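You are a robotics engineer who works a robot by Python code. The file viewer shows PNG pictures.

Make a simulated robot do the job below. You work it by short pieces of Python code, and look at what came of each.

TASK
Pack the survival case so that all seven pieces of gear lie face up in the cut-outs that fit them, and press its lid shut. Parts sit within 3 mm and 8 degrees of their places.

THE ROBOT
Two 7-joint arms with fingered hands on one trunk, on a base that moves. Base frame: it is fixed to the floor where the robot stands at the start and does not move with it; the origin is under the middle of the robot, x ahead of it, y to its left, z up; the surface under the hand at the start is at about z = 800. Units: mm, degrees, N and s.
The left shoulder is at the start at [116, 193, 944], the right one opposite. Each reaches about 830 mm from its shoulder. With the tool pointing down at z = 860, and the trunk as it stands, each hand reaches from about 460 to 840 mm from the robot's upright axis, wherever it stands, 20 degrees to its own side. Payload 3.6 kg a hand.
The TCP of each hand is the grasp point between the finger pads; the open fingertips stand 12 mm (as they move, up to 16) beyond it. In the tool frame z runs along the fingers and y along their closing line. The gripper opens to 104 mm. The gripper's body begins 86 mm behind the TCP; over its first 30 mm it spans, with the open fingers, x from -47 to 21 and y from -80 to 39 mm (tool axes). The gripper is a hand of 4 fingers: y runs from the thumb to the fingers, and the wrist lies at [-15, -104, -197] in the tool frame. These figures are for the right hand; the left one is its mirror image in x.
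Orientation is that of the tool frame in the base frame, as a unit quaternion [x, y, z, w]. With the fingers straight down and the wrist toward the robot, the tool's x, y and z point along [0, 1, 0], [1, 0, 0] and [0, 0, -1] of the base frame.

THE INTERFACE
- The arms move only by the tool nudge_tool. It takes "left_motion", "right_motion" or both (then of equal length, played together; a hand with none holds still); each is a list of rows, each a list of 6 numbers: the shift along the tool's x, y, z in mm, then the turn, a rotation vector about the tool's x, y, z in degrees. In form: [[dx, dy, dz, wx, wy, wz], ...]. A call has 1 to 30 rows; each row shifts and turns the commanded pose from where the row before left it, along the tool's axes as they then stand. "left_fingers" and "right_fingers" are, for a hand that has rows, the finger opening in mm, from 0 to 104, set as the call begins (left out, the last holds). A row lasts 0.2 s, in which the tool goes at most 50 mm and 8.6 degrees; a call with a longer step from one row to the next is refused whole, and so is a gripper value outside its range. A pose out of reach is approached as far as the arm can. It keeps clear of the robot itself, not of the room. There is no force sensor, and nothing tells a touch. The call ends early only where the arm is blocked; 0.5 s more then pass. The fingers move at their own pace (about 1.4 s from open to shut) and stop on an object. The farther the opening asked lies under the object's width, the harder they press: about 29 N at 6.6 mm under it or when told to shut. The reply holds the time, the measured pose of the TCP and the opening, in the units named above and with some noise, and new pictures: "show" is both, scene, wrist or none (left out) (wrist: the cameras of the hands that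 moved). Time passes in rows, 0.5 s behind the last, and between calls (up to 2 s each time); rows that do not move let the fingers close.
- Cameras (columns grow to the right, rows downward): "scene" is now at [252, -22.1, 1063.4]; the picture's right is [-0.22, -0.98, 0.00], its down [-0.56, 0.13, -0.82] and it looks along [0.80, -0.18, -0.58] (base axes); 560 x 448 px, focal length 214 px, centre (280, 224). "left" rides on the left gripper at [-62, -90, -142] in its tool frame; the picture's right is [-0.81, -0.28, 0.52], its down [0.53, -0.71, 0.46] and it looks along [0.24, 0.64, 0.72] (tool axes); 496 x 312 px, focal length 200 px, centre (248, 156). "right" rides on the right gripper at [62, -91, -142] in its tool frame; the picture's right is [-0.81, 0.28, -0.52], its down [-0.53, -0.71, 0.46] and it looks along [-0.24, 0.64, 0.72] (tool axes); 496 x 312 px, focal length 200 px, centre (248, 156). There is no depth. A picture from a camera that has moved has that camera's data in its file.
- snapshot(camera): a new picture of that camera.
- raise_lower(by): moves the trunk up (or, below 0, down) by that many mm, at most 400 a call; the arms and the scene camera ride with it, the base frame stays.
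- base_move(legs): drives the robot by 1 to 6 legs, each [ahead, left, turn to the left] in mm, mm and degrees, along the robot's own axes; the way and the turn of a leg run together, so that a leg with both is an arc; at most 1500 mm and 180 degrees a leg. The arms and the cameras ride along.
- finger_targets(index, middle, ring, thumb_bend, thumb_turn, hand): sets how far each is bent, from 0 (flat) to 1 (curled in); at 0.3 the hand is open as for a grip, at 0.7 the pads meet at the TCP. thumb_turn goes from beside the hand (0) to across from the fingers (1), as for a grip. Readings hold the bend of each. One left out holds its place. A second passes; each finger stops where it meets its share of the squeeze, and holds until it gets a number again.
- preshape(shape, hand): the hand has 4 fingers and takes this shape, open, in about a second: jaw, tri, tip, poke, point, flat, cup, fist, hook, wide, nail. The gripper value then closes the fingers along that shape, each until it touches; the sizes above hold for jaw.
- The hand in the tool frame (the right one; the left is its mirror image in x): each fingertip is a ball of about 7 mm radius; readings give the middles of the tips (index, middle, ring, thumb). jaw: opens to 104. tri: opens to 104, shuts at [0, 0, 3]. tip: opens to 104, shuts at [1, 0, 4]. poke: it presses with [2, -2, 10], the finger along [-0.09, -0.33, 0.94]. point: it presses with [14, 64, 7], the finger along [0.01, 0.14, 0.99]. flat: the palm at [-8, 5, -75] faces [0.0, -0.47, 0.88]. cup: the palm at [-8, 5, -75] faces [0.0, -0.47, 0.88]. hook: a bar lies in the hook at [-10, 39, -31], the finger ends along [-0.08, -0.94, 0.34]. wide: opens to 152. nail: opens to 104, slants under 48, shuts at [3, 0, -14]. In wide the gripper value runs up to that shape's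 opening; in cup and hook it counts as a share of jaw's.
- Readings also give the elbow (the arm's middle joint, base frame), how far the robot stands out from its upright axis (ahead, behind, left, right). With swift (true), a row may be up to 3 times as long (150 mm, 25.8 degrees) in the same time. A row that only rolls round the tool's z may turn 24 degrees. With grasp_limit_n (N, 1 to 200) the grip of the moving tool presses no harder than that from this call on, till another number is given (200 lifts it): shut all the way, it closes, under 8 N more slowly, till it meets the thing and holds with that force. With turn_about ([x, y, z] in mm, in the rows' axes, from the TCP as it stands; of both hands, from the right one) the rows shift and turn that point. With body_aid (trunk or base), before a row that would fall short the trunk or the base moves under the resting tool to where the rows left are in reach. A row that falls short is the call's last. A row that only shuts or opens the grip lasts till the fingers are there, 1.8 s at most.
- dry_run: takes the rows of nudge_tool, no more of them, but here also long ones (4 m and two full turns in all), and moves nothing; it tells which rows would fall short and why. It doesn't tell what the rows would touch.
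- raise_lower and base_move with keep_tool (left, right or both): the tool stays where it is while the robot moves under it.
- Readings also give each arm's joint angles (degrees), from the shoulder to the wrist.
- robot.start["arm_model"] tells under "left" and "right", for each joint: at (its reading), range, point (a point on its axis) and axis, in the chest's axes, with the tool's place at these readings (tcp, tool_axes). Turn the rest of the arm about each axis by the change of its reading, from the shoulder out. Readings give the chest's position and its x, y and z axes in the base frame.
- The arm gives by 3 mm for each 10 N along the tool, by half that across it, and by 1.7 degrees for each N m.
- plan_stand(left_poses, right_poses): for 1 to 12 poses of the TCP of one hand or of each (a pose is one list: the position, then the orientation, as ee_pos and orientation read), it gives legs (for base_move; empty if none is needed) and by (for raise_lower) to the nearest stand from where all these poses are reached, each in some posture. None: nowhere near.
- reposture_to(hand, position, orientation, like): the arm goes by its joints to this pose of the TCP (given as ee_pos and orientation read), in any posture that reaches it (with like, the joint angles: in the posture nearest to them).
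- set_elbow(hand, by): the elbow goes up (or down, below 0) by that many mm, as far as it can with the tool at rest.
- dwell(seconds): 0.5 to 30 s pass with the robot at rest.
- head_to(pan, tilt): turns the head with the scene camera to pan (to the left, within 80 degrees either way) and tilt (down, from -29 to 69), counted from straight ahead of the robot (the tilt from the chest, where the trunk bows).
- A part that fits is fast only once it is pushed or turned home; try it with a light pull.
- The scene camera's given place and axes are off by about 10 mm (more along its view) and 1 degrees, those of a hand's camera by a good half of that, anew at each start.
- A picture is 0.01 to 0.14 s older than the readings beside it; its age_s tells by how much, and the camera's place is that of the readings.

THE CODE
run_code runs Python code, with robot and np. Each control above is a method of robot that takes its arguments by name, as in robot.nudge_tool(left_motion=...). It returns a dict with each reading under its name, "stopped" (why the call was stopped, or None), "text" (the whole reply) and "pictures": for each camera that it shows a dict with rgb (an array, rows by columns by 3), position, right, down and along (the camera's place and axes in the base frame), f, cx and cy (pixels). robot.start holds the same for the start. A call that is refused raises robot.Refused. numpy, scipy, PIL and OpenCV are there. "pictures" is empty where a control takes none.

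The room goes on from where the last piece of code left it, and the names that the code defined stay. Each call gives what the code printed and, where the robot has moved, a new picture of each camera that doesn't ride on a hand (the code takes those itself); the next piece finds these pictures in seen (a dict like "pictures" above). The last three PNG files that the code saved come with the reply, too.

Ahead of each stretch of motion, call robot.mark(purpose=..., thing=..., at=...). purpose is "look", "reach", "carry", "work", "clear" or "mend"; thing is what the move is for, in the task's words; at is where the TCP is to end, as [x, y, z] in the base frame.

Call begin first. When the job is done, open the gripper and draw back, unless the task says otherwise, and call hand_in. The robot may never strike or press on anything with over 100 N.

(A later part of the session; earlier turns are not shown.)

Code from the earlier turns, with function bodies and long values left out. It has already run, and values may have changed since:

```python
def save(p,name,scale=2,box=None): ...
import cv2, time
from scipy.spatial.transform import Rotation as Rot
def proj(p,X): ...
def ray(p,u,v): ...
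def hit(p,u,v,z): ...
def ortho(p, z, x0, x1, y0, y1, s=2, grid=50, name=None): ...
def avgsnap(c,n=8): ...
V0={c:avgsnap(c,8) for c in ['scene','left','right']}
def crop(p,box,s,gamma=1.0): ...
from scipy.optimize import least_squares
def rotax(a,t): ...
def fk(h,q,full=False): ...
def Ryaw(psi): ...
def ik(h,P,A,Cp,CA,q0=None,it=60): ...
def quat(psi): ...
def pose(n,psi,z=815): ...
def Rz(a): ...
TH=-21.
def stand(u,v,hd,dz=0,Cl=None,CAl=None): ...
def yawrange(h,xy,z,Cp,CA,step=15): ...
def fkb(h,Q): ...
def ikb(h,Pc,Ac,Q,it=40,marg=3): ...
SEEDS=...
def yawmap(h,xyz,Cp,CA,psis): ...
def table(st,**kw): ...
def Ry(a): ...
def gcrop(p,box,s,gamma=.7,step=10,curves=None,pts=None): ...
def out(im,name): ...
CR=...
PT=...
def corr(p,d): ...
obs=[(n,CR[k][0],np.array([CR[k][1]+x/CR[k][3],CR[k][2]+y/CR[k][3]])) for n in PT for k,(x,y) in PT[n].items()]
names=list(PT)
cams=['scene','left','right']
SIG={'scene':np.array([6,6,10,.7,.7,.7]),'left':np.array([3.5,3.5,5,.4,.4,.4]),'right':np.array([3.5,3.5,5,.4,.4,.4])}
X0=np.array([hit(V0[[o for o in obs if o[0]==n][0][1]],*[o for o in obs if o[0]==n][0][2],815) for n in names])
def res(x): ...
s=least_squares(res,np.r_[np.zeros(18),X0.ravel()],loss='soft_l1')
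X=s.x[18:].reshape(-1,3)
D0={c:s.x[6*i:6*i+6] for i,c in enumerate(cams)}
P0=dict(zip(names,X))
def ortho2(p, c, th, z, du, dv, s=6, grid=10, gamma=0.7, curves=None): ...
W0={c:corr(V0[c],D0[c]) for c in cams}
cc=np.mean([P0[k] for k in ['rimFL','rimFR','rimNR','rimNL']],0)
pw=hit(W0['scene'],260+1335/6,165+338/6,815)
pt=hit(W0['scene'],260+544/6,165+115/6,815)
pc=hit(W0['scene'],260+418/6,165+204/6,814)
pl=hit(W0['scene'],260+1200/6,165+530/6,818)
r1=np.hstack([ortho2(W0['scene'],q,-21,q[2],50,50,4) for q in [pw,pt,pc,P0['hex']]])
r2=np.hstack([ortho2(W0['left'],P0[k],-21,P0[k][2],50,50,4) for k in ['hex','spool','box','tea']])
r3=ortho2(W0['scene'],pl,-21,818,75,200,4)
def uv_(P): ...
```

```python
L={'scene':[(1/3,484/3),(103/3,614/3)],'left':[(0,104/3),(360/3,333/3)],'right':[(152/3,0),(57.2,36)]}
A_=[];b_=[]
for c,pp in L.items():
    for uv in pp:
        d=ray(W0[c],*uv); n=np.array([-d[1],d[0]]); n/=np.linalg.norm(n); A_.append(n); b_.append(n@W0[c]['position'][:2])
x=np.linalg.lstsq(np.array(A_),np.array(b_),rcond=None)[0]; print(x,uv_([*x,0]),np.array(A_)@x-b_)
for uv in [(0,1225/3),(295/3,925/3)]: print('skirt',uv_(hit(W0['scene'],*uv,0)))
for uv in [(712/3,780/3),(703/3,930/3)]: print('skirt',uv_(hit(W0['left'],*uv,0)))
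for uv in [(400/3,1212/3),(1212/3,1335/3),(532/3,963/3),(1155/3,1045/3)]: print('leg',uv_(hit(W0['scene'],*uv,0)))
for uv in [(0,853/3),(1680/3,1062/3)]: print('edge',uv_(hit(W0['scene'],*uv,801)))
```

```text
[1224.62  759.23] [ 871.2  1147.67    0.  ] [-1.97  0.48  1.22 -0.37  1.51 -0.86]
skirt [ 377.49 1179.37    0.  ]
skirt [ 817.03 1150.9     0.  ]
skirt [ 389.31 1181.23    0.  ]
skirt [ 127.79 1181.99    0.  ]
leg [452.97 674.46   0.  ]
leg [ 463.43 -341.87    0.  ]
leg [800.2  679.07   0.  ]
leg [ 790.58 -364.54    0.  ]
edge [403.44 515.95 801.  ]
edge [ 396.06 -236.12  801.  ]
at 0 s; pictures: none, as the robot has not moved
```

```python
print('torch front bottom',uv_(hit(W0['scene'],260+520/6,165+181/6,801)),uv_(hit(W0['scene'],260+581/6,165+182/6,801)))
for z in [815,817,819]: print(z,[uv_(hit(W0['scene'],260+a/6,165+b/6,z))[:2] for a,b in [(512,84),(565,85),(522,143),(585,145)]])
def Rt(psi,lean=0,ld=180):
    # yaw psi rel. table; lean: top of the hand tips toward table direction ld
    ax=Rz(TH+ld+90)@np.array([1,0,0.])
    return Rot.from_rotvec(ax*np.radians(lean)).as_matrix()@Ryaw(psi+TH)
def T(u,v,z): return Rz(TH)@np.array([u,v,z],float)
print(Rt(0,15)[:,2]@Rz(TH))
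PL={'left':[('spool',689,592,-45,0),('spoolP',528,503,-45,0),('tea',718,344,30,0),('teaP',535,454,55,0),('hex',556,657,-30,0),('hexP',529,407,0,0),('box',703,494,-7,0),('boxP',512,410,0,0),('torchP',484,457,-90,0)],
'right':[('torch',798,-58,90,20),('wh',655,-303,28,0),('whP',600,65,83,0),('tray',556,53,-7,0),('trayP',512,457,89,0),('comp',714,4,30,0),('compP',532,495,45,0),('lid',537,-188,0,0),('lidP',512,457,0,0),('torchP',484,457,90,0)]}
def evalstand(st,marg=6,**kw):
    Cp,CA=stand(*st,**kw); bad=[]
    for h in PL:
        Pc=[];Ac=[]
        for n,u,v,ps,ln in PL[h]:
            for z in (815,880):
                Pc.append(CA.T@(T(u,v,z)-Cp)); Ac.append(CA.T@Rt(ps,ln))
        k=len(SEEDS); n=len(Pc)
        Q,e,pts=ikb(h,np.repeat(Pc,k,0),np.repeat(Ac,k,0),np.tile(SEEDS,(n,1)),25,marg)
        ok=(e.reshape(n,k)<1.5).any(1).reshape(-1,2).all(1)
        bad+=[h[0]+':'+PL[h][i][0] for i in np.where(~ok)[0]]
    return bad
for hd in [-36,-21,-6]:
  for u in [30,60,90,120]:
    for v in [120,160,200,240,280]:
        b=evalstand((u,v,hd))
        if len(b)<=2: print(hd,u,v,b)
```

```text
torch front bottom [765.28 -45.19 801.  ] [767.53 -71.54 801.  ]
815 [array([838.89, -48.38]), array([840.72, -73.32]), array([774.06, -44.73]), array([775.35, -71.72])]
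817 [array([834.09, -47.45]), array([835.91, -72.19]), array([769.79, -43.83]), array([771.07, -70.61])]
819 [array([829.29, -46.52]), array([831.1 , -71.06]), array([765.51, -42.93]), array([766.78, -69.49])]
[ 0.26 -0.   -0.97]
-21 30 240 ['l:teaP', 'r:torch']
-6 30 120 ['l:spool', 'r:lidP']
-6 30 160 ['l:spool']
-6 30 200 ['l:spool', 'r:tray']
-6 30 240 ['r:torch', 'r:tray']
-6 30 280 ['r:torch', 'r:wh']
-6 60 160 ['r:tray']
-6 60 200 ['r:tray']
-6 60 240 ['r:tray']
-6 90 160 ['l:boxP', 'r:tray']
-6 90 200 ['l:boxP', 'r:tray']
-6 90 240 ['l:boxP', 'r:tray']
-6 90 280 ['r:tray']
at 0 s; pictures: none, as the robot has not moved
```

```python
PL['left']+=[('tray',556,53,-7,0),('trayP',512,457,89,0)]
for hd in [-20,-15,-10,-5,0]:
  for u in [0,20,40,60,80]:
    row=[]
    for v in [140,170,200,230,260]:
        b=evalstand((u,v,hd),marg=8)
        row.append('%-34s'%(','.join(b) if len(b)<=3 else '-'))
    print(hd,u,' '.join(row))
```

```text
-20 0 -                                  -                                  -                                  -                                  -                                 
-20 20 -                                  -                                  -                                  l:teaP,l:trayP,r:torch             -                                 
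-20 40 -                                  -                                  -                                  -                                  -                                 
-20 60 -                                  -                                  -                                  -                                  -                                 
-20 80 -                                  -                                  -                                  -                                  -                                 
-15 0 -                                  -                                  l:spool,l:trayP,r:torch            l:trayP,r:torch,r:wh               -                                 
-15 20 -                                  -                                  l:trayP,r:torch                    l:trayP,r:torch                    -                                 
-15 40 -                                  l:teaP,l:trayP,r:lidP              l:teaP,l:trayP,r:torch             l:teaP,l:trayP,r:torch             -                                 
-15 60 -                                  -                                  -                                  -                                  -                                 
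-15 80 -                                  -                                  -                                  -                                  -                                 
-10 0 -                                  l:spool,l:trayP,r:torch            l:spool,l:trayP,r:torch            -                                  -                                 
-10 20 l:spool,l:trayP,r:lidP             l:spool,l:trayP,r:torch            l:spool,l:trayP,r:torch            l:tray,l:trayP,r:torch             -                                 
-10 40 l:spool,l:trayP,r:lidP             l:trayP,r:tray                     l:trayP,r:tray                     -                                  -                                 
-10 60 l:trayP,r:tray,r:lidP              l:trayP,r:tray                     l:trayP,r:tray                     l:tray,l:trayP,r:tray              -                                 
-10 80 -                                  -                                  -                                  -                                  -                                 
-5 0 l:spool,l:trayP,r:torch            -                                  -                                  -                                  -                                 
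-5 20 l:spool,l:trayP                    l:spool,l:trayP,r:tray             -                                  -                                  -                                 
-5 40 l:spool,l:trayP,r:tray             l:spool,l:trayP,r:tray             l:tray,l:trayP,r:tray              l:tray,l:trayP,r:tray              -                                 
-5 60 l:spool,l:trayP,r:tray             l:trayP,r:tray                     l:tray,l:trayP,r:tray              l:tray,l:trayP,r:tray              l:tray,l:trayP,r:tray             
-5 80 l:trayP,r:tray,r:lid               l:trayP,r:tray                     -                                  -                                  l:tray,l:trayP,r:tray             
0 0 l:spool,l:tray,l:trayP             -                                  -                                  -                                  -                                 
0 20 -                                  -                                  -                                  -                                  -                                 
0 40 l:spool,l:trayP,r:tray             -                                  -                                  l:tray,l:trayP,r:tray              -                                 
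0 60 l:spool,l:trayP,r:tray             -                                  l:tray,l:trayP,r:tray              l:tray,l:trayP,r:tray              l:tray,l:trayP,r:tray             
0 80 -                                  l:tray,l:trayP,r:tray              l:tray,l:trayP,r:tray              l:tray,l:trayP,r:tray              l:tray,l:trayP,r:tray
at 0 s; pictures: none, as the robot has not moved
```

```python
CMD={h:(np.array(robot.start[h+'_ee_pos']),Rot.from_quat(robot.start[h+'_orientation']).as_matrix()) for h in('left','right')}
LAST={'r':robot.start}; LOG=[]
def meas(h,r=None):
    r=r or LAST['r']; return np.array(r[h+'_ee_pos']),Rot.from_quat(r[h+'_orientation']).as_matrix()
def path(p0,R0,wps,v=38,w=7,acc=14,blend=25,vend=None):
    """poses along a rounded polyline through wps [(p,R)..], eased at both ends"""
    P=[np.array(p0,float)]+[np.array(p,float) for p,_ in wps]; Rs=[R0]+[R for _,R in wps]
    ps=[P[0]];qs=[Rot.from_matrix(Rs[0]).as_quat()]
    for i in range(len(P)-1):
        rv=Rot.from_matrix(Rs[i].T@Rs[i+1]).as_rotvec()
        L=max(np.linalg.norm(P[i+1]-P[i]),np.degrees(np.linalg.norm(rv))*v/w,1e-3); n=max(1,int(np.ceil(L)))
        for t in np.arange(1,n+1)/n:
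            ps.append(P[i]+t*(P[i+1]-P[i])); q=Rot.from_matrix(Rs[i]@Rot.from_rotvec(rv*t).as_matrix()).as_quat()
            qs.append(q if q@qs[-1]>0 else -q)
    X=np.hstack([ps,qs]); N=len(X)
    if len(wps)>1 and blend:
        k=min(blend,N-1); Xp=np.vstack([2*X[0]-X[k:0:-1],X,2*X[-1]-X[-2:-k-2:-1]])
        ker=np.hanning(2*k+3)[1:-1]; ker/=ker.sum()
        X=np.stack([np.convolve(Xp[:,j],ker,'valid') for j in range(7)],1)
    L=N-1; ae=vend or acc
    for n in range(1,200):
        i=np.arange(n); sp=np.minimum(v,np.minimum(acc*(i+.7),ae*(n-i-.3)))
        if sp.sum()>=L: break
    s=np.cumsum(sp)*L/sp.sum()
    Y=np.stack([np.interp(s,np.arange(N),X[:,j]) for j in range(7)],1)
    return [(y[:3],Rot.from_quat(y[3:]).as_matrix()) for y in Y]
def torows(p,R,poses):
    rows=[]
    for p2,R2 in poses:
        rows.append([float(x) for x in np.r_[R.T@(p2-p),np.degrees(Rot.from_matrix(R.T@R2).as_rotvec())]]); p,R=p2,R2
    return rows
def yawof(R): return np.degrees(np.arctan2(R[1,1],R[0,1]))-TH
def report(h,r):
    p,R=meas(h,r); e=np.degrees(Rot.from_matrix(R@CMD[h][1].T).as_rotvec())
    print(h,'t',r['time_s'],'uvz',uv_(p),'yaw %.1f'%yawof(R),'err',uv_(p-CMD[h][0]),e,'open',r[h+'_opening'],'elbow z',r[h+'_elbow'][2],'stopped',r['stopped'])
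def note_(r):
    LAST['r']=r; LOG.append(({k:v for k,v in r.items() if k!='pictures'},dict(CMD))); return r
def go(h,wps,fingers=None,dry=False,force=None,hold=0,aid=None,**kw):
    poses=path(*CMD[h],wps,**kw) if wps else []
    rows=torows(*CMD[h],poses)+[[0.]*6]*hold
    if dry:
        print(len(rows),robot.dry_run(**{h+'_motion':rows})['text']); return poses
    a={h+'_motion':rows}
    if fingers is not None: a[h+'_fingers']=fingers
    if force: a['grasp_limit_n']=force
    if aid: a['body_aid']=aid
    r=robot.nudge_tool(**a)
    if poses: CMD[h]=poses[-1]
    note_(r); report(h,r)
    if r['stopped'] or 'short' in r['text']: print(r['text'])
    return r
def drylong(h,wps):
    print(robot.dry_run(**{h+'_motion':torows(*CMD[h],wps)})['text'])
for ln in [10,15,20,25]:
    print(ln); drylong('right',[(T(653,-300,900),Rt(28)),(T(653,-300,814),Rt(28)),(T(653,-300,870),Rt(28)),(T(600,65,870),Rt(83)),(T(600,65,815),Rt(83)),(T(600,65,880),Rt(83)),(T(770,-58,880),Rt(88,ln)),(T(798,-58,815),Rt(88,ln))])
```

```text
10
every row is in reach
right fingertips at the last pose, as now bent (base frame): [[743.0, -283.0, 811.0], [759.0, -289.0, 813.0], [773.0, -295.0, 819.0], [703.0, -393.0, 812.0]]
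15
every row is in reach
right fingertips at the last pose, as now bent (base frame): [[743.0, -283.0, 810.0], [759.0, -289.0, 814.0], [773.0, -295.0, 822.0], [703.0, -393.0, 812.0]]
20
every row is in reach
right fingertips at the last pose, as now bent (base frame): [[743.0, -283.0, 810.0], [759.0, -289.0, 815.0], [772.0, -295.0, 824.0], [703.0, -393.0, 812.0]]
25
every row is in reach
right fingertips at the last pose, as now bent (base frame): [[744.0, -283.0, 810.0], [759.0, -289.0, 816.0], [771.0, -294.0, 827.0], [703.0, -393.0, 812.0]]
at 0 s; pictures: scene
```

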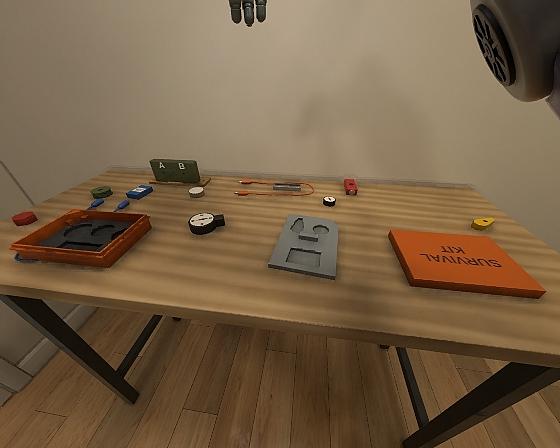

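```python
VW=[]
def addview(c,n=6,tag=''):
    p=avgsnap(c,n); p['tag']=tag; p['read']={k:v for k,v in LAST['r'].items() if k!='pictures'}; p['cmd']=dict(CMD); VW.append(p); p['id']=len(VW)-1; return p
for c in cams:
    p=V0[c]; p['tag']='start'; p['read']={k:v for k,v in robot.start.items() if k!='pictures'}; p['cmd']=dict(CMD); VW.append(p); p['id']=len(VW)-1
robot.mark(purpose='reach',thing='whistle',at=[502,-514,813])
r=note_(robot.preshape(shape='tip',hand='right')); print(r['text'])
r=go('right',[(T(620,-110,975),Rt(25))],fingers=44); print(r['text'])
p=addview('right',tag='to whistle'); out(gcrop(p,(0,0,496,312),3,.7,20),'a.png')
q=addview('scene'); out(gcrop(q,(200,0,560,300),4,.7,20),'b.png')
```

```text
time_s: 0.9
left_ee_pos: [501.7, 287.3, 1079.8]
left_orientation: [0.707, 0.707, 0.0, -0.001]
left_opening: 103.6
left_shape: jaw
left_bend: [0.3, 0.3, 0.3, 0.3, 0.97]
left_fingertips: [[-6.1, 57.5, 3.4], [11.3, 59.0, 3.7], [28.0, 59.9, -0.3], [0.1, -59.7, 2.9]]
left_joint angles: [156.5, 55.0, -55.8, 94.8, 85.1, -115.2, 36.8]
left_elbow: [286.5, 432.9, 1046.4]
right_ee_pos: [588.7, -71.1, 1130.5]
right_orientation: [0.708, 0.706, 0.0, 0.0]
right_opening: 103.1
right_shape: tip
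right_bend: [0.31, 0.9, 0.92, 0.3, 0.97]
right_fingertips: [[0.7, 58.1, 2.9], [-9.1, -4.7, -41.1], [-25.2, -7.0, -50.7], [0.2, -59.1, 1.2]]
right_joint angles: [159.6, 13.3, -54.4, 62.9, 65.6, -115.2, 41.5]
right_elbow: [383.0, -238.8, 1106.1]
trunk travel left (down, up): [-175.0, 361.0]
robot x, y, heading: [-2.6, -0.1, -0.1]
stands out: [656.0, 298.0, 510.0, 321.0]
chest position: [99.8, -1.0, 957.6]
chest axes: [[0.756, 0.0, -0.6546], [0.0, 1.0, 0.0], [0.6546, 0.0, 0.756]]
head pan, tilt: [-12.7, 35.4]
right t 3.6 uvz [ 618.77 -108.46  973.6 ] yaw 25.0 err [-1.23  1.54 -1.4 ] [ 0.08  0.08 -0.03] open 45.1 elbow z 981.4 stopped None
time_s: 3.6
left_ee_pos: [501.6, 287.4, 1079.8]
left_orientation: [0.707, 0.707, 0.0, -0.001]
left_opening: 103.6
left_shape: jaw
left_bend: [0.3, 0.3, 0.3, 0.3, 0.97]
left_fingertips: [[-6.1, 57.5, 3.4], [11.3, 59.0, 3.7], [28.0, 59.9, -0.3], [0.1, -59.7, 2.9]]
left_joint angles: [157.0, 54.7, -55.7, 94.4, 85.1, -115.5, 36.7]
left_elbow: [289.7, 431.8, 1041.8]
right_ee_pos: [538.8, -323.0, 973.6]
right_orientation: [0.682, 0.731, 0.0, -0.001]
right_opening: 45.1
right_shape: tip
right_bend: [0.53, 0.93, 0.95, 0.52, 1.0]
right_fingertips: [[1.0, 29.1, 3.8], [-8.9, -3.5, -46.9], [-24.8, -6.8, -55.0], [0.8, -30.3, 2.8]]
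right_joint angles: [139.3, 66.6, -54.9, 102.1, 83.0, -99.3, 28.6]
right_elbow: [258.0, -469.3, 981.4]
right joints allow a turn about the tool's z of: [60.0, -90.0]
trunk travel left (down, up): [-175.0, 361.0]
robot x, y, heading: [-2.6, -0.1, -0.1]
stands out: [590.0, 298.0, 509.0, 542.0]
chest position: [101.3, -0.5, 954.1]
chest axes: [[0.7543, 0.0, -0.6566], [0.0, 1.0, 0.0], [0.6566, 0.0, 0.7543]]
head pan, tilt: [-12.7, 35.4]
at 4 s; pictures: scene, a.png, b.png
```

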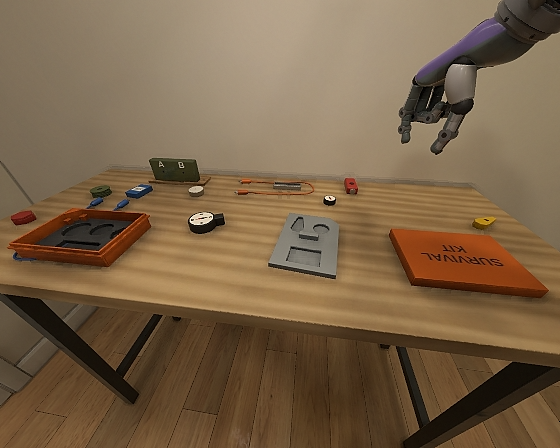

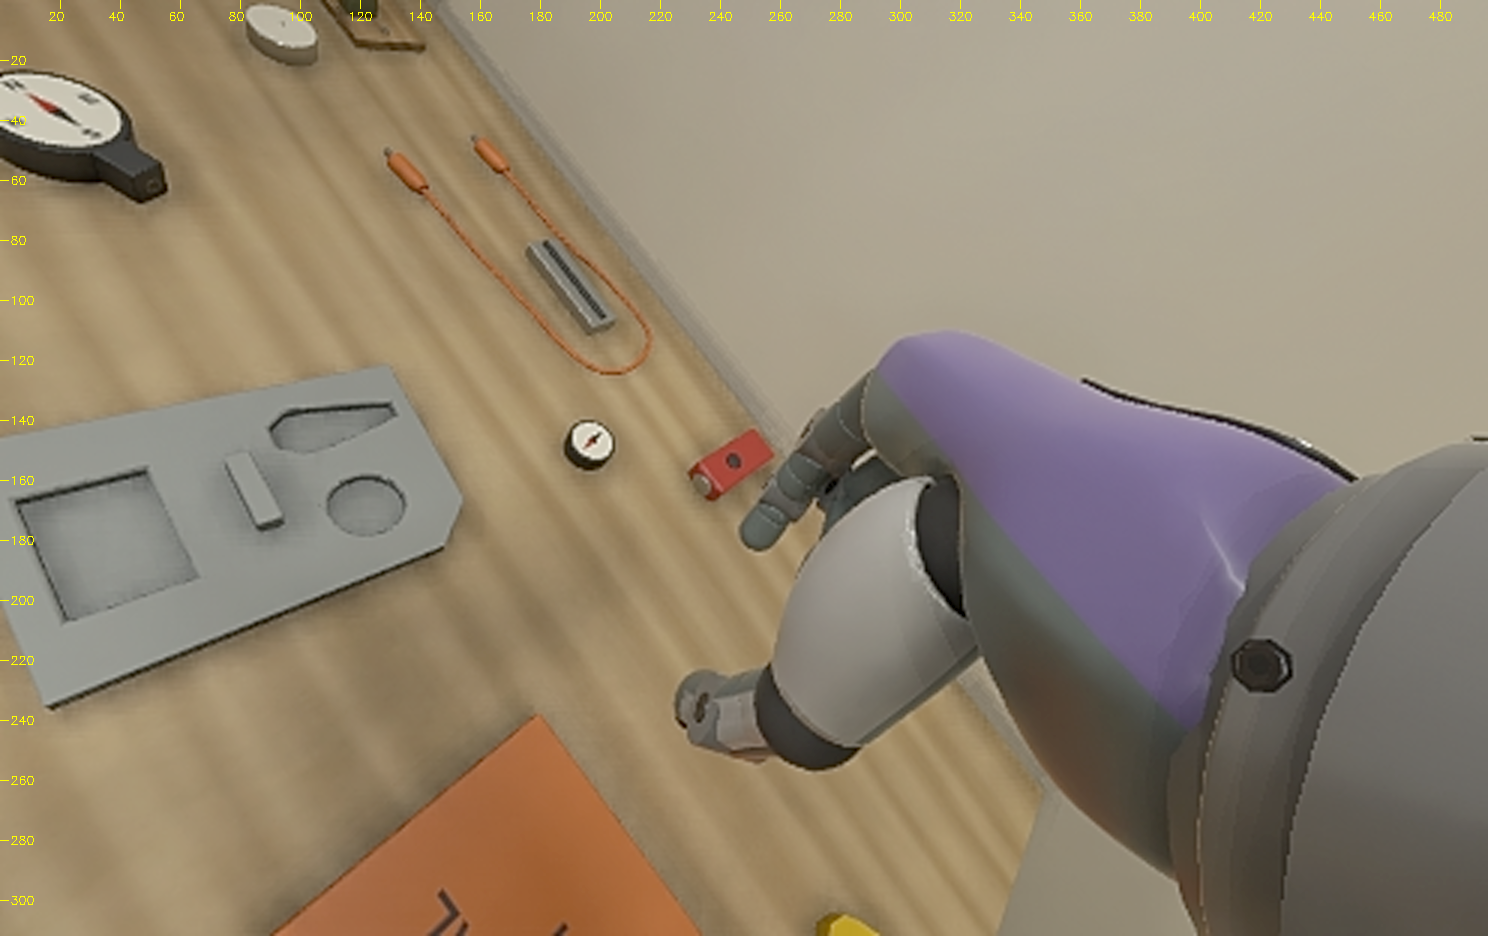

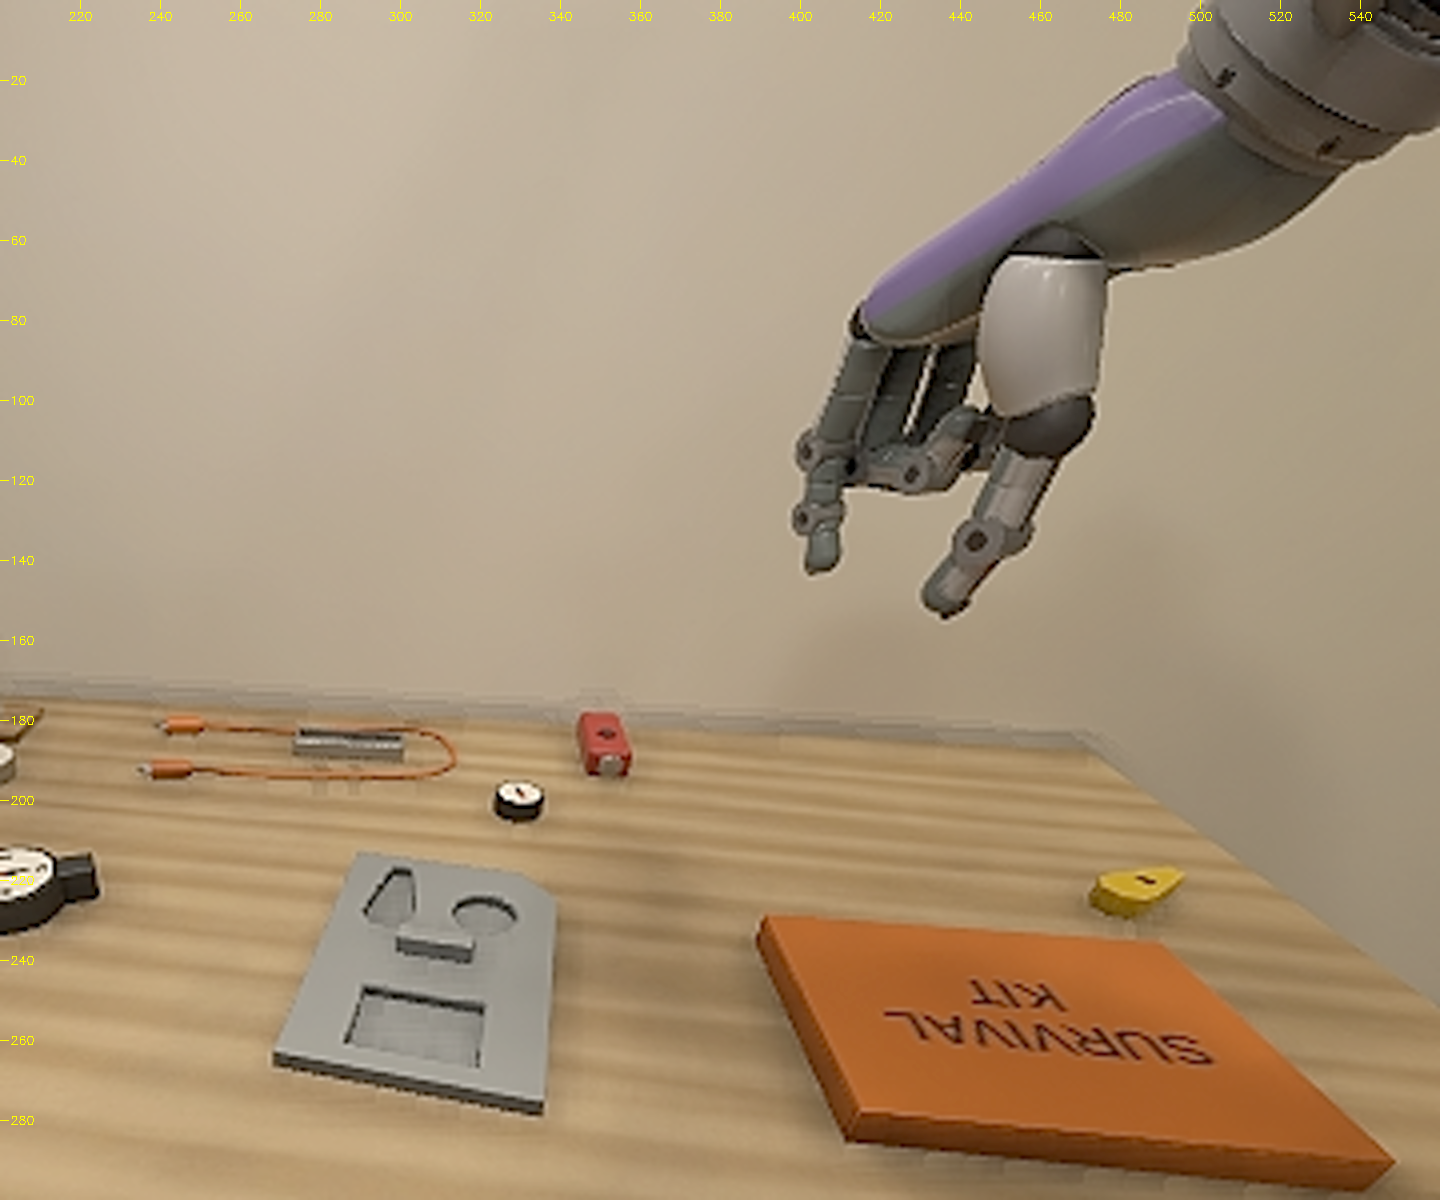

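```python
r=go('right',[(T(650,-297,862),Rt(28))])
p=addview('right',tag='over whistle'); out(gcrop(p,(0,0,496,312),3,.7,20),'a.png')
q=addview('scene'); out(gcrop(q,(420,100,560,260),7,.7,10),'b.png'); print(r['right_fingertips'])
out(gcrop(VW[3],(0,100,280,250),6,.7,10),'c.png')
```

```text
right t 5.9 uvz [ 649.57 -296.4   860.1 ] yaw 28.4 err [-0.43  0.6  -1.9 ] [ 0.09 -0.08  0.38] open 45.1 elbow z 954.8 stopped None
[[1.0, 29.1, 3.8], [-8.9, -3.5, -46.9], [-24.8, -6.8, -55.0], [0.8, -30.3, 2.8]]
at 6 s; pictures: scene, a.png, b.png, c.png
```

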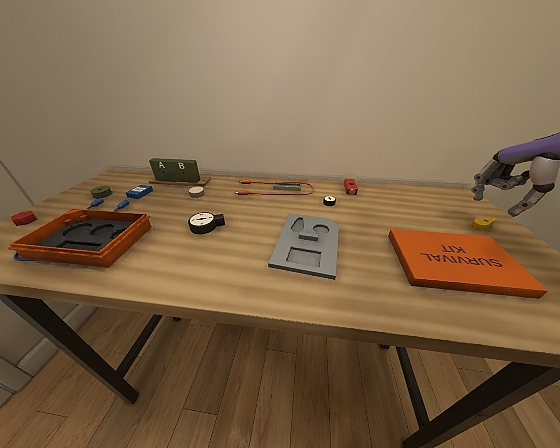

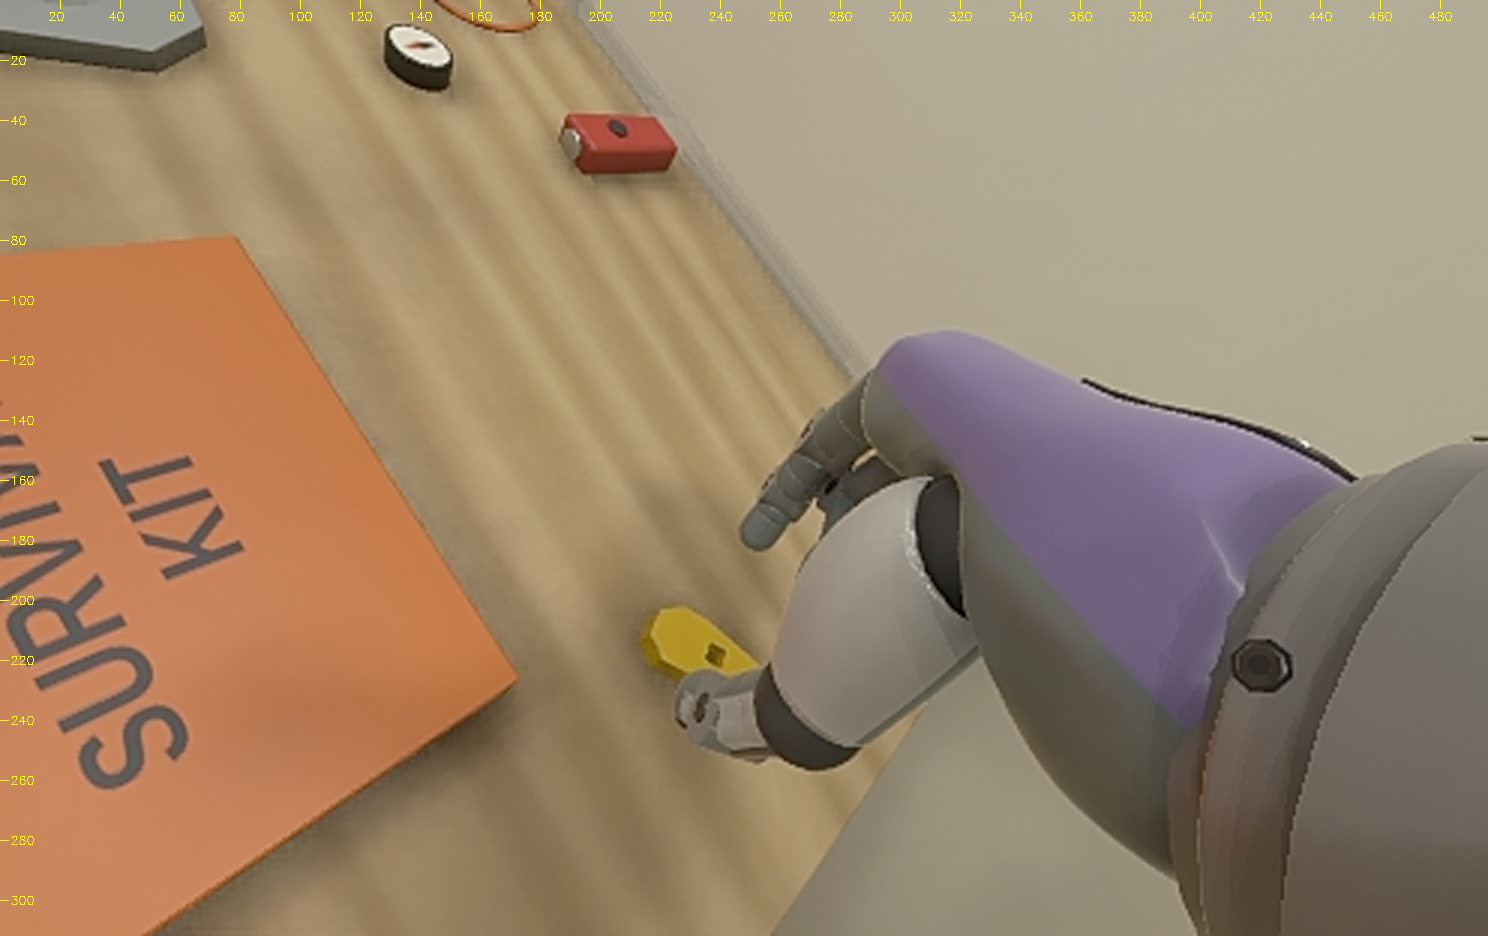

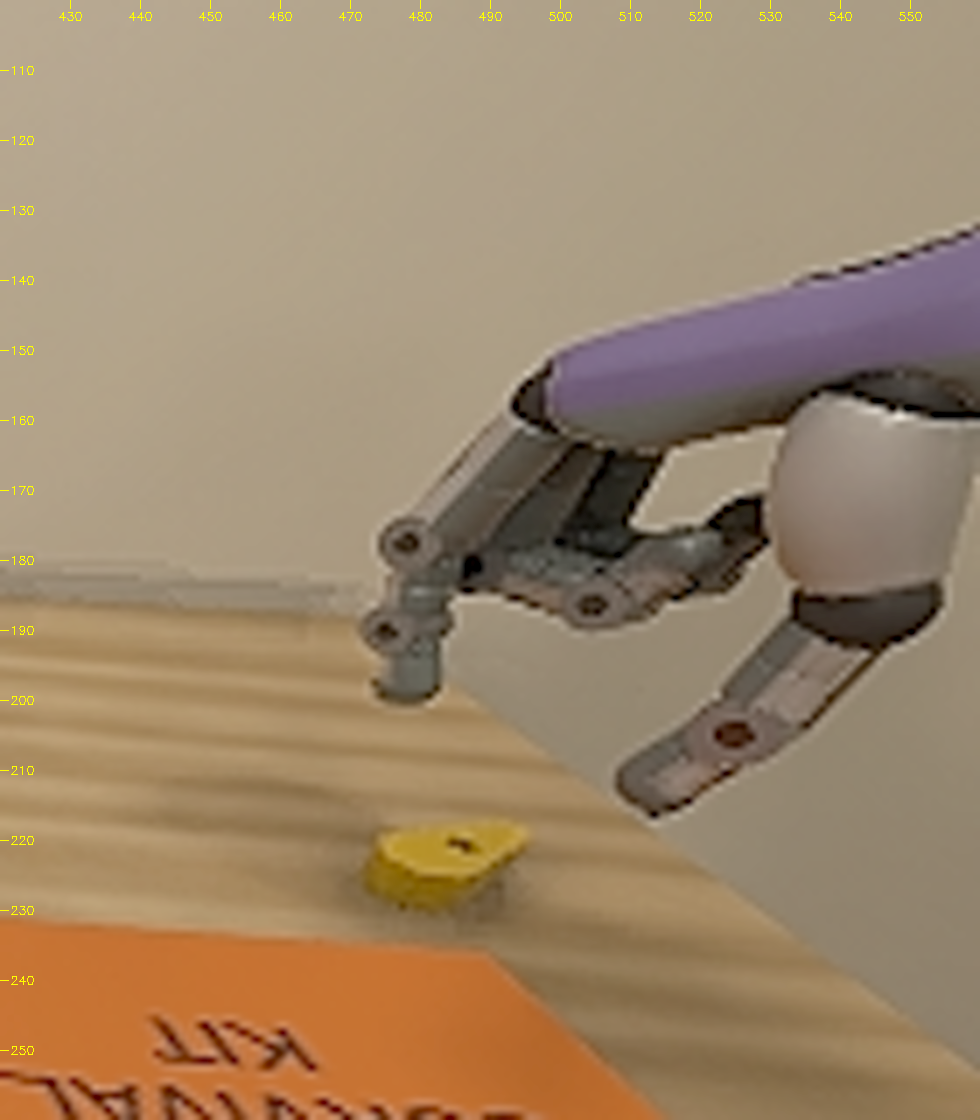

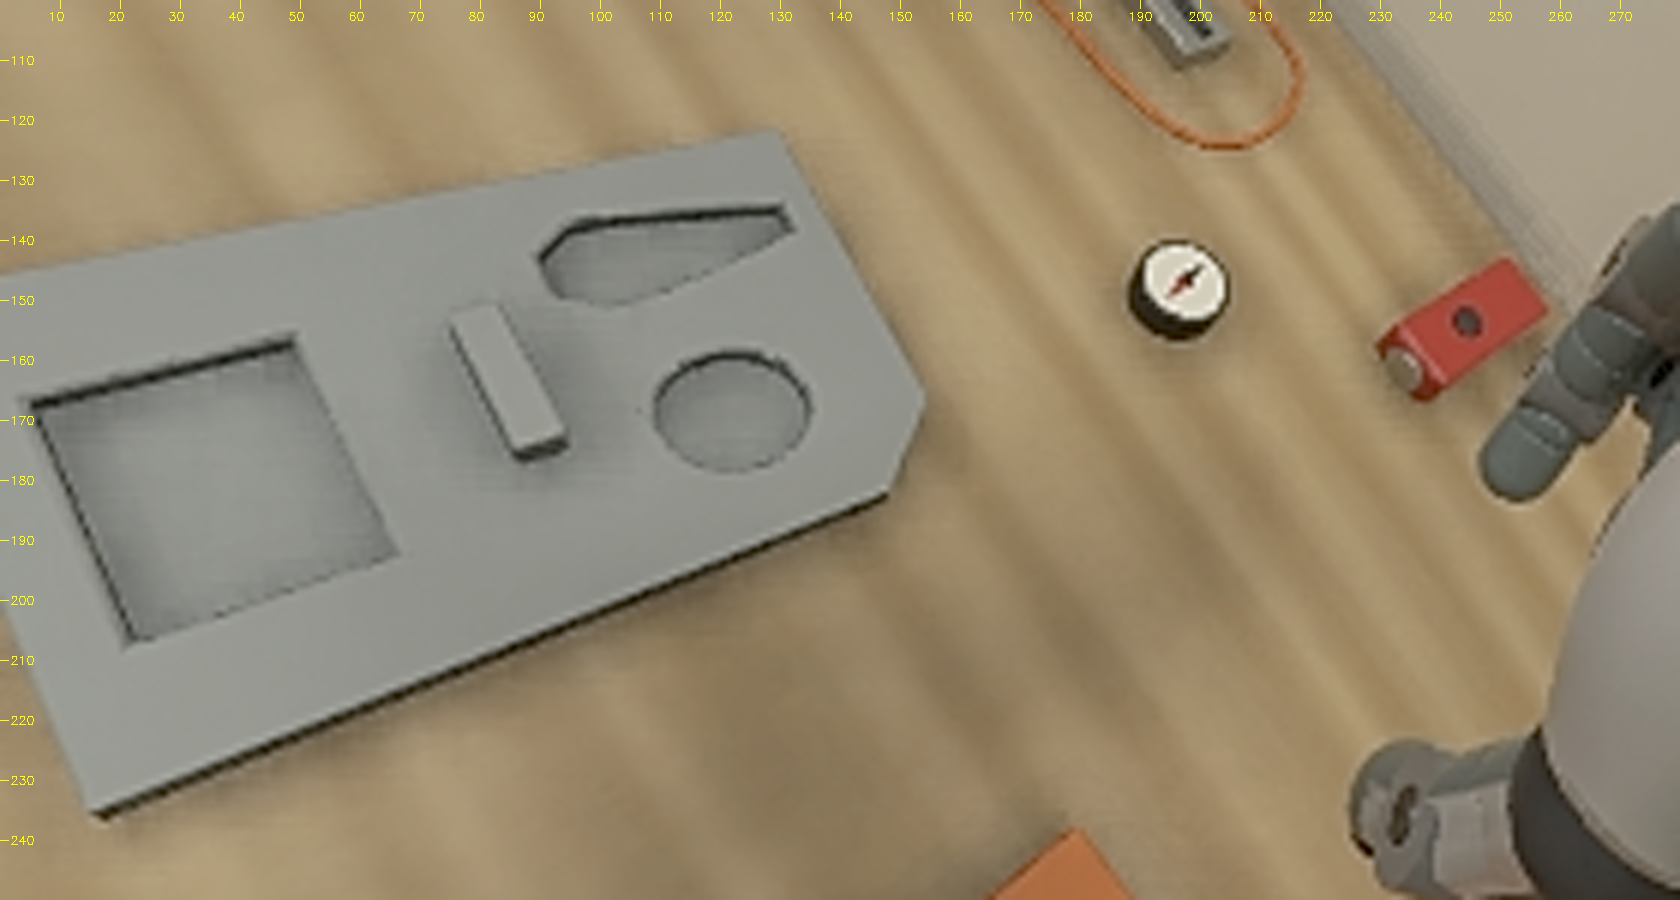

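```python
open('ba.py','w').write(r'''
import numpy as np, cv2
from scipy.spatial.transform import Rotation as Rot
from scipy.ndimage import map_coordinates, gaussian_filter
TH=-21.
def Rz(a):
    c,s=np.cos(np.radians(a)),np.sin(np.radians(a)); return np.array([[c,-s,0],[s,c,0],[0,0,1.]])
RT=Rz(TH)
def rv(d): return Rot.from_rotvec(np.radians(d)).as_matrix()
def orth(R):
    U,_,Vt=np.linalg.svd(R); return U@Vt
PAR={}; PRI={}
def par(n,v,s=50.,mu=None):
    PAR[n]=np.atleast_1d(np.array(v,float)); PRI[n]=(PAR[n].copy() if mu is None else np.array(mu,float)*np.ones_like(PAR[n]),np.array(s,float)*np.ones_like(PAR[n]))
MOUNT={}
class Tr(dict):
    def __init__(s,d): s.d=d; s.used=set()
    def __getitem__(s,k): s.used.add(k); return s.d[k]
def nomcam(p):
    if 'Rn' not in p:
        p['Rn']=RT.T@orth(np.array([p['right'],p['down'],p['along']]).T); p['Cn']=RT.T@p['position']
    return p['Cn'],p['Rn']
def toolpose(p,P):
    """corrected tool pose (table frame) of a hand view"""
    C,R=nomcam(p); mt,mR=MOUNT[p['cam']]; Rt=R@mR.T; t=C-Rt@mt; e=P['v%d'%p['id']]
    return t+e[:3], rv(e[3:])@Rt
def cam(p,P):
    d=P['cam_'+p['cam']]
    if p['cam']=='scene':
        C,R=nomcam(p); e=P['v%d'%p['id']]; C=C+e[:3]; R=rv(e[3:])@R
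    else:
        t,Rt=toolpose(p,P); mt,mR=MOUNT[p['cam']]; C=t+Rt@mt; R=Rt@mR
    return C+R@d[:3], R@rv(d[3:6]), p['f']*(1+d[6]/100), np.array([p['cx'],p['cy']])
def pr(c,X):
    Y=(X-c[0])@c[1]; return c[3]+c[2]*Y[...,:2]/np.maximum(Y[...,2:],1.)
def back(c,uv,z):
    d=c[1]@np.r_[(np.array(uv)-c[3])/c[2],1]; return c[0]+d*(z-c[0][2])/d[2]
def rect(a,b,c=(0,0)): return np.array([[a,b],[-a,b],[-a,-b],[a,-b]])+np.array(c)
def ngon(r,n=32,c=(0,0),ph=0):
    t=np.radians(ph)+np.arange(n)*2*np.pi/n; return np.stack([np.cos(t),np.sin(t)],1)*r+np.array(c)
SHAPE={}   # name -> f(P) -> list of (poly ccw, z0, z1, kind) kind: 's' solid, 'h' hole, 'm' mark, 'o' occluder only, 't' top only
POSE={}    # pose key -> f(P,view) -> (t,R)
def flat(key,zf=None):
    def f(P,p):
        x=P[key]; return np.array([x[0],x[1],P['zt'][0]+(x[3] if len(x)>3 else 0)]),Rz(x[2])
    POSE[key]=f
def held(key):
    def f(P,p):
        x=P[key]; t,R=toolpose(p,P) if p['cam']!='scene' and p['cam']==HELD[key] else toolpose(p['with'][HELD[key]],P)
        return t+R@x[:3], R@rv([x[4],x[5],0])@np.array([[0,1,0],[1,0,0],[0,0,-1.]])@Rz(x[3])
    POSE[key]=f
HELD={}
def edges(name,P):
    A=[];B=[];N=[];K=[];I=[]
    for i,(poly,z0,z1,kind) in enumerate(SHAPE[name](P)):
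        if kind=='o': continue
        a=poly;b=np.roll(poly,-1,0); d=b-a; n=np.stack([d[:,1],-d[:,0],0*d[:,0]],1)/np.linalg.norm(d,axis=1)[:,None]
        if kind in 'hg': n=-n
        for z,k in ([(z1,0),(z0,1)] if kind in 'sh' else [(z1,0)]):
            A.append(np.c_[a,np.full(len(a),z)]);B.append(np.c_[b,np.full(len(a),z)]);N.append(n);K+=[k]*len(a);I+=[i]*len(a)
    return np.vstack(A),np.vstack(B),np.vstack(N),np.array(K),np.array(I)
def occl(X,C,poly,z0,z1,t,R,eps=.6):
    X=(X-t)@R; C=(C-t)@R; d=np.roll(poly,-1,0)-poly; n=np.stack([d[:,1],-d[:,0],0*d[:,0]],1)/np.linalg.norm(d,axis=1)[:,None]
    o=(n[:,:2]*poly).sum(1); n=np.vstack([n,[0,0,1],[0,0,-1]]); o=np.r_[o,z1,-z0]-eps
    D=(C-X)@n.T; S=o-X@n.T
    with np.errstate(all='ignore'): T=S/D
    hi=np.where(D>0,T,1).min(1); lo=np.where(D<0,T,0).max(1)
    return (np.minimum(hi,1)>np.maximum(lo,0))
def samples(p,P,step=2.):
    c=cam(p,P); out={}; H,W=p['rgb'].shape[:2]
    occ=[]
    for name,key in p['objs'].items():
        t,R=POSE[key](P,p)
        for i,(poly,z0,z1,kind) in enumerate(SHAPE[name](P)):
            if kind in 'so' and name!='table': occ.append((name,i,poly,z0,z1,t,R))
    for name,key in p['objs'].items():
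        if name in p.get('skip',()): continue
        t,R=POSE[key](P,p); A,B,N,K,I=edges(name,P); A=A@R.T+t;B=B@R.T+t;N=N@R.T
        if name!='table' and ((A-c[0])@c[1][:,2]).min()<20: continue
        L=np.linalg.norm(pr(c,A)-pr(c,B),axis=1); face=((c[0]-A)*N).sum(1)>0
        idx=[];ts=[]
        for e in range(len(A)):
            if K[e]==1 and not face[e]: continue
            Le=min(L[e],600); n=max(1,int(Le/(step if name!='table' else 8)))
            if Le<step*.7 and e%2: continue
            tt=(np.arange(n)+.5)/n
            if n>3: tt=tt[(tt*Le>1.5)&((1-tt)*Le>1.5)]
            idx+=[e]*len(tt); ts+=list(tt)
        idx=np.array(idx,int); ts=np.array(ts)
        if not len(idx): continue
        X=A[idx]+ts[:,None]*(B-A)[idx]; uv=pr(c,X)
        ok=(uv[:,0]>3)&(uv[:,0]<W-3)&(uv[:,1]>3)&(uv[:,1]<H-3)&((X-c[0])@c[1][:,2]>20)
        if 'mask' in p: ok&=~p['mask'][np.clip(uv[:,1],0,H-1).astype(int),np.clip(uv[:,0],0,W-1).astype(int)]
        for n2,i2,poly,z0,z1,t2,R2 in occ:
            own=(I[idx]==i2)&(n2==name)
            hole=np.array([SHAPE[name](P)[i][3]=='h' for i in range(I.max()+1)])[I[idx]]&(n2==name)&(i2==0)
            ok&=~(occl(X,c[0],poly,z0,z1,t2,R2,.3 if n2==name else -1.0)&~own&~hole) if not (n2!=name and z1+t2[2]<=X[:,2].min()+8 and n2 in('tray',) ) else True
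        if not ok.any(): continue
        idx=idx[ok];ts=ts[ok];X=X[ok];uv=uv[ok]
        tg=pr(c,X+(B-A)[idx]*1e-3)-uv; tg/=np.linalg.norm(tg,axis=1)[:,None]; nn=np.stack([tg[:,1],-tg[:,0]],1)
        # room to the twin edge (other end of a visible wall)
        hz=np.array([s[2]-s[1] for s in SHAPE[name](P)])[I[idx]]*np.where(K[idx]==0,-1,1)
        tw=((pr(c,X+hz[:,None]*R[:,2])-uv)*nn).sum(1)*face[idx]
        out[name]=dict(idx=idx,t=ts,uv=uv,n=nn,tg=tg,tw=tw,part=I[idx],K=K[idx])
    return out
def measure(p,P,rad=2.,thr=2.5):
    if 'g' not in p: p['g']=gaussian_filter(p['f32'],(.5,.5,0))
    S=samples(p,P); ds=np.arange(-rad-.5,rad+.51,.25)
    for name,s in S.items():
        q=s['uv'][:,None,None]+ds[None,:,None,None]*s['n'][:,None,None]+np.array([-.8,0,.8])[None,None,:,None]*s['tg'][:,None,None]-.5
        im=np.stack([map_coordinates(p['g'][...,k],[q[...,1],q[...,0]],order=3,mode='nearest',prefilter=False) for k in range(3)],-1).mean(2)
        g=(im[:,2:]-im[:,:-2])/.5; g=np.linalg.norm(g,axis=2)/1.7; d=ds[1:-1]
        pk=np.zeros_like(g,bool); pk[:,1:-1]=(g[:,1:-1]>=g[:,2:])&(g[:,1:-1]>g[:,:-2])
        tw=s['tw'][:,None]; wt=np.exp(-.5*(d/(rad*.7))**2)*np.where((np.abs(tw)>.01)&(np.abs(d-tw)<np.abs(d)),.15,1)
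        sc=g*pk*wt; j=np.clip(sc.argmax(1),1,g.shape[1]-2); i=np.arange(len(j))
        a,b,c_=g[i,j-1],g[i,j],g[i,j+1]; off=d[j]+.25*np.clip(.5*(a-c_)/np.minimum(a-2*b+c_,-1e-6),-1,1)
        ok=(sc.max(1)>0)&(b>thr)&~((np.abs(s['tw'])>.01)&(np.abs(s['tw'])<1.2))
        s['m']=s['uv']+off[:,None]*s['n']; s['w']=np.clip(b/10,.4,1)*np.where((np.abs(s['tw'])>.01)&(np.abs(s['tw'])<2.5),.5,1)
        for k in list(s): s[k]=s[k][ok]
    p['S']={k:s for k,s in S.items() if len(s['idx'])>2}
def block(p,name):
    s=p['S'][name]; key=p['objs'][name]
    def f(P):
        t,R=POSE[key](P,p); A,B=edges(name,P)[:2]; X=(A[s['idx']]+s['t'][:,None]*(B-A)[s['idx']])@R.T+t
        return ((pr(cam(p,P),X)-s['m'])*s['n']).sum(1)*s['w']/.5*p.get('wt',1)
    return f
EXTRA=[]
def solve(views,free=None,it=3,extra=True):
    fs=[block(p,n) for p in views for n in p.get('S',{})]; nb=len(fs); fs+=EXTRA if extra else []
    us=[]
    for f in fs: T=Tr(PAR); f(T); us.append([k for k in T.used if free is None or k in free or (callable(free) and 0)])
    keys=sorted(set(k for u in us for k in u)); off={};n=0
    for k in keys: off[k]=n; n+=len(PAR[k])
    for _ in range(it):
        Hh=np.zeros((n,n)); g=np.zeros(n)
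        for k in keys:
            mu,sg=PRI[k]; i=np.arange(off[k],off[k]+len(mu)); Hh[i,i]+=1/sg**2; g[i]+=(PAR[k]-mu)/sg**2
        for bi,(f,u) in enumerate(zip(fs,us)):
            if not u: continue
            r=f(PAR); w=1/(1+(r/(1.0 if bi<nb else 3.))**2); J=[];ix=[]
            for k in u:
                for j in range(len(PAR[k])):
                    PAR[k][j]+=1e-3; J.append((f(PAR)-r)/1e-3); PAR[k][j]-=1e-3; ix.append(off[k]+j)
            J=np.array(J); Hh[np.ix_(ix,ix)]+=(J*w)@J.T; g[ix]+=(J*w)@r
        dx=-np.linalg.solve(Hh,g)
        for k in keys: PAR[k]+=dx[off[k]:off[k]+len(PAR[k])]
    sd=np.sqrt(np.diag(np.linalg.inv(Hh)))
    return {k:sd[off[k]:off[k]+len(PAR[k])] for k in keys}
def fit(views,free=None,rads=(3,2,1.5),it=2,remeasure=None):
    for rad in rads:
        for p in (remeasure or views): measure(p,PAR,rad)
        sd=solve(views,free,it)
    return sd
''')
import importlib, ba, sys
sys.path.insert(0,'.'); importlib.reload(ba)
from ba import PAR,PRI,par,SHAPE,POSE,rect,ngon,flat,cam,pr,back,fit,solve,measure
# nominal mounts from the pictures' data and the readings
for h in('left','right'):
    ms=[]
    for p in VW:
        if p['cam']==h:
            C,R=ba.nomcam(p); t,Rr=meas(h,p['read']); t=ba.RT.T@t; Rr=ba.RT.T@Rr; ms.append((Rr.T@(C-t),Rr.T@R)); print(h,p['id'],ms[-1][0],Rot.from_matrix(ms[-1][1]).as_rotvec(degrees=True))
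    ba.MOUNT[h]=(np.mean([m[0] for m in ms],0),ba.orth(np.mean([m[1] for m in ms],0)))
for p in VW: print(p['id'],p['cam'],p['position'],p['tag'])
def ocam(p):
    C,R,f,c=cam(p,PAR); q=dict(p); q['position']=C; q['right'],q['down'],q['along']=R.T; q['f']=f; return q
for c in cams: par('cam_'+c,np.r_[D0[c],0],np.r_[SIG[c],.2],mu=0)
for p in VW: par('v%d'%p['id'],np.zeros(6),[.5,.5,.5,.12,.12,.12])
tr=uv_([538,-149,0])
out(np.hstack([ortho2(ocam(VW[3]),tr,-7.5,809,90,65,6),ortho2(ocam(VW[5]),(653,-300),0,814,90,65,6)]),'a.png')
```

```text
left 1 [ -64.    -90.8  -142.76] [ -33.42  -48.39 -142.53]
right 2 [  61.85  -89.78 -142.1 ] [-33.2   48.34 142.39]
right 3 [  61.72  -90.65 -142.59] [-33.37  48.19 142.42]
right 5 [  61.91  -90.21 -141.35] [-33.31  48.41 142.58]
0 scene [ 252.   -22.1 1063.4] start
1 left [ 411.1  223.1 1222.6] start
2 right [ 499.1   -9.1 1272.6] start
3 right [ 444.3 -267.9 1116.4] to whistle
4 scene [ 252.9  -22.1 1060.3] 
5 right [ 402.6 -459.9 1001.4] over whistle
6 scene [ 252.5  -22.1 1061.9]
at 6 s; pictures: a.png
```

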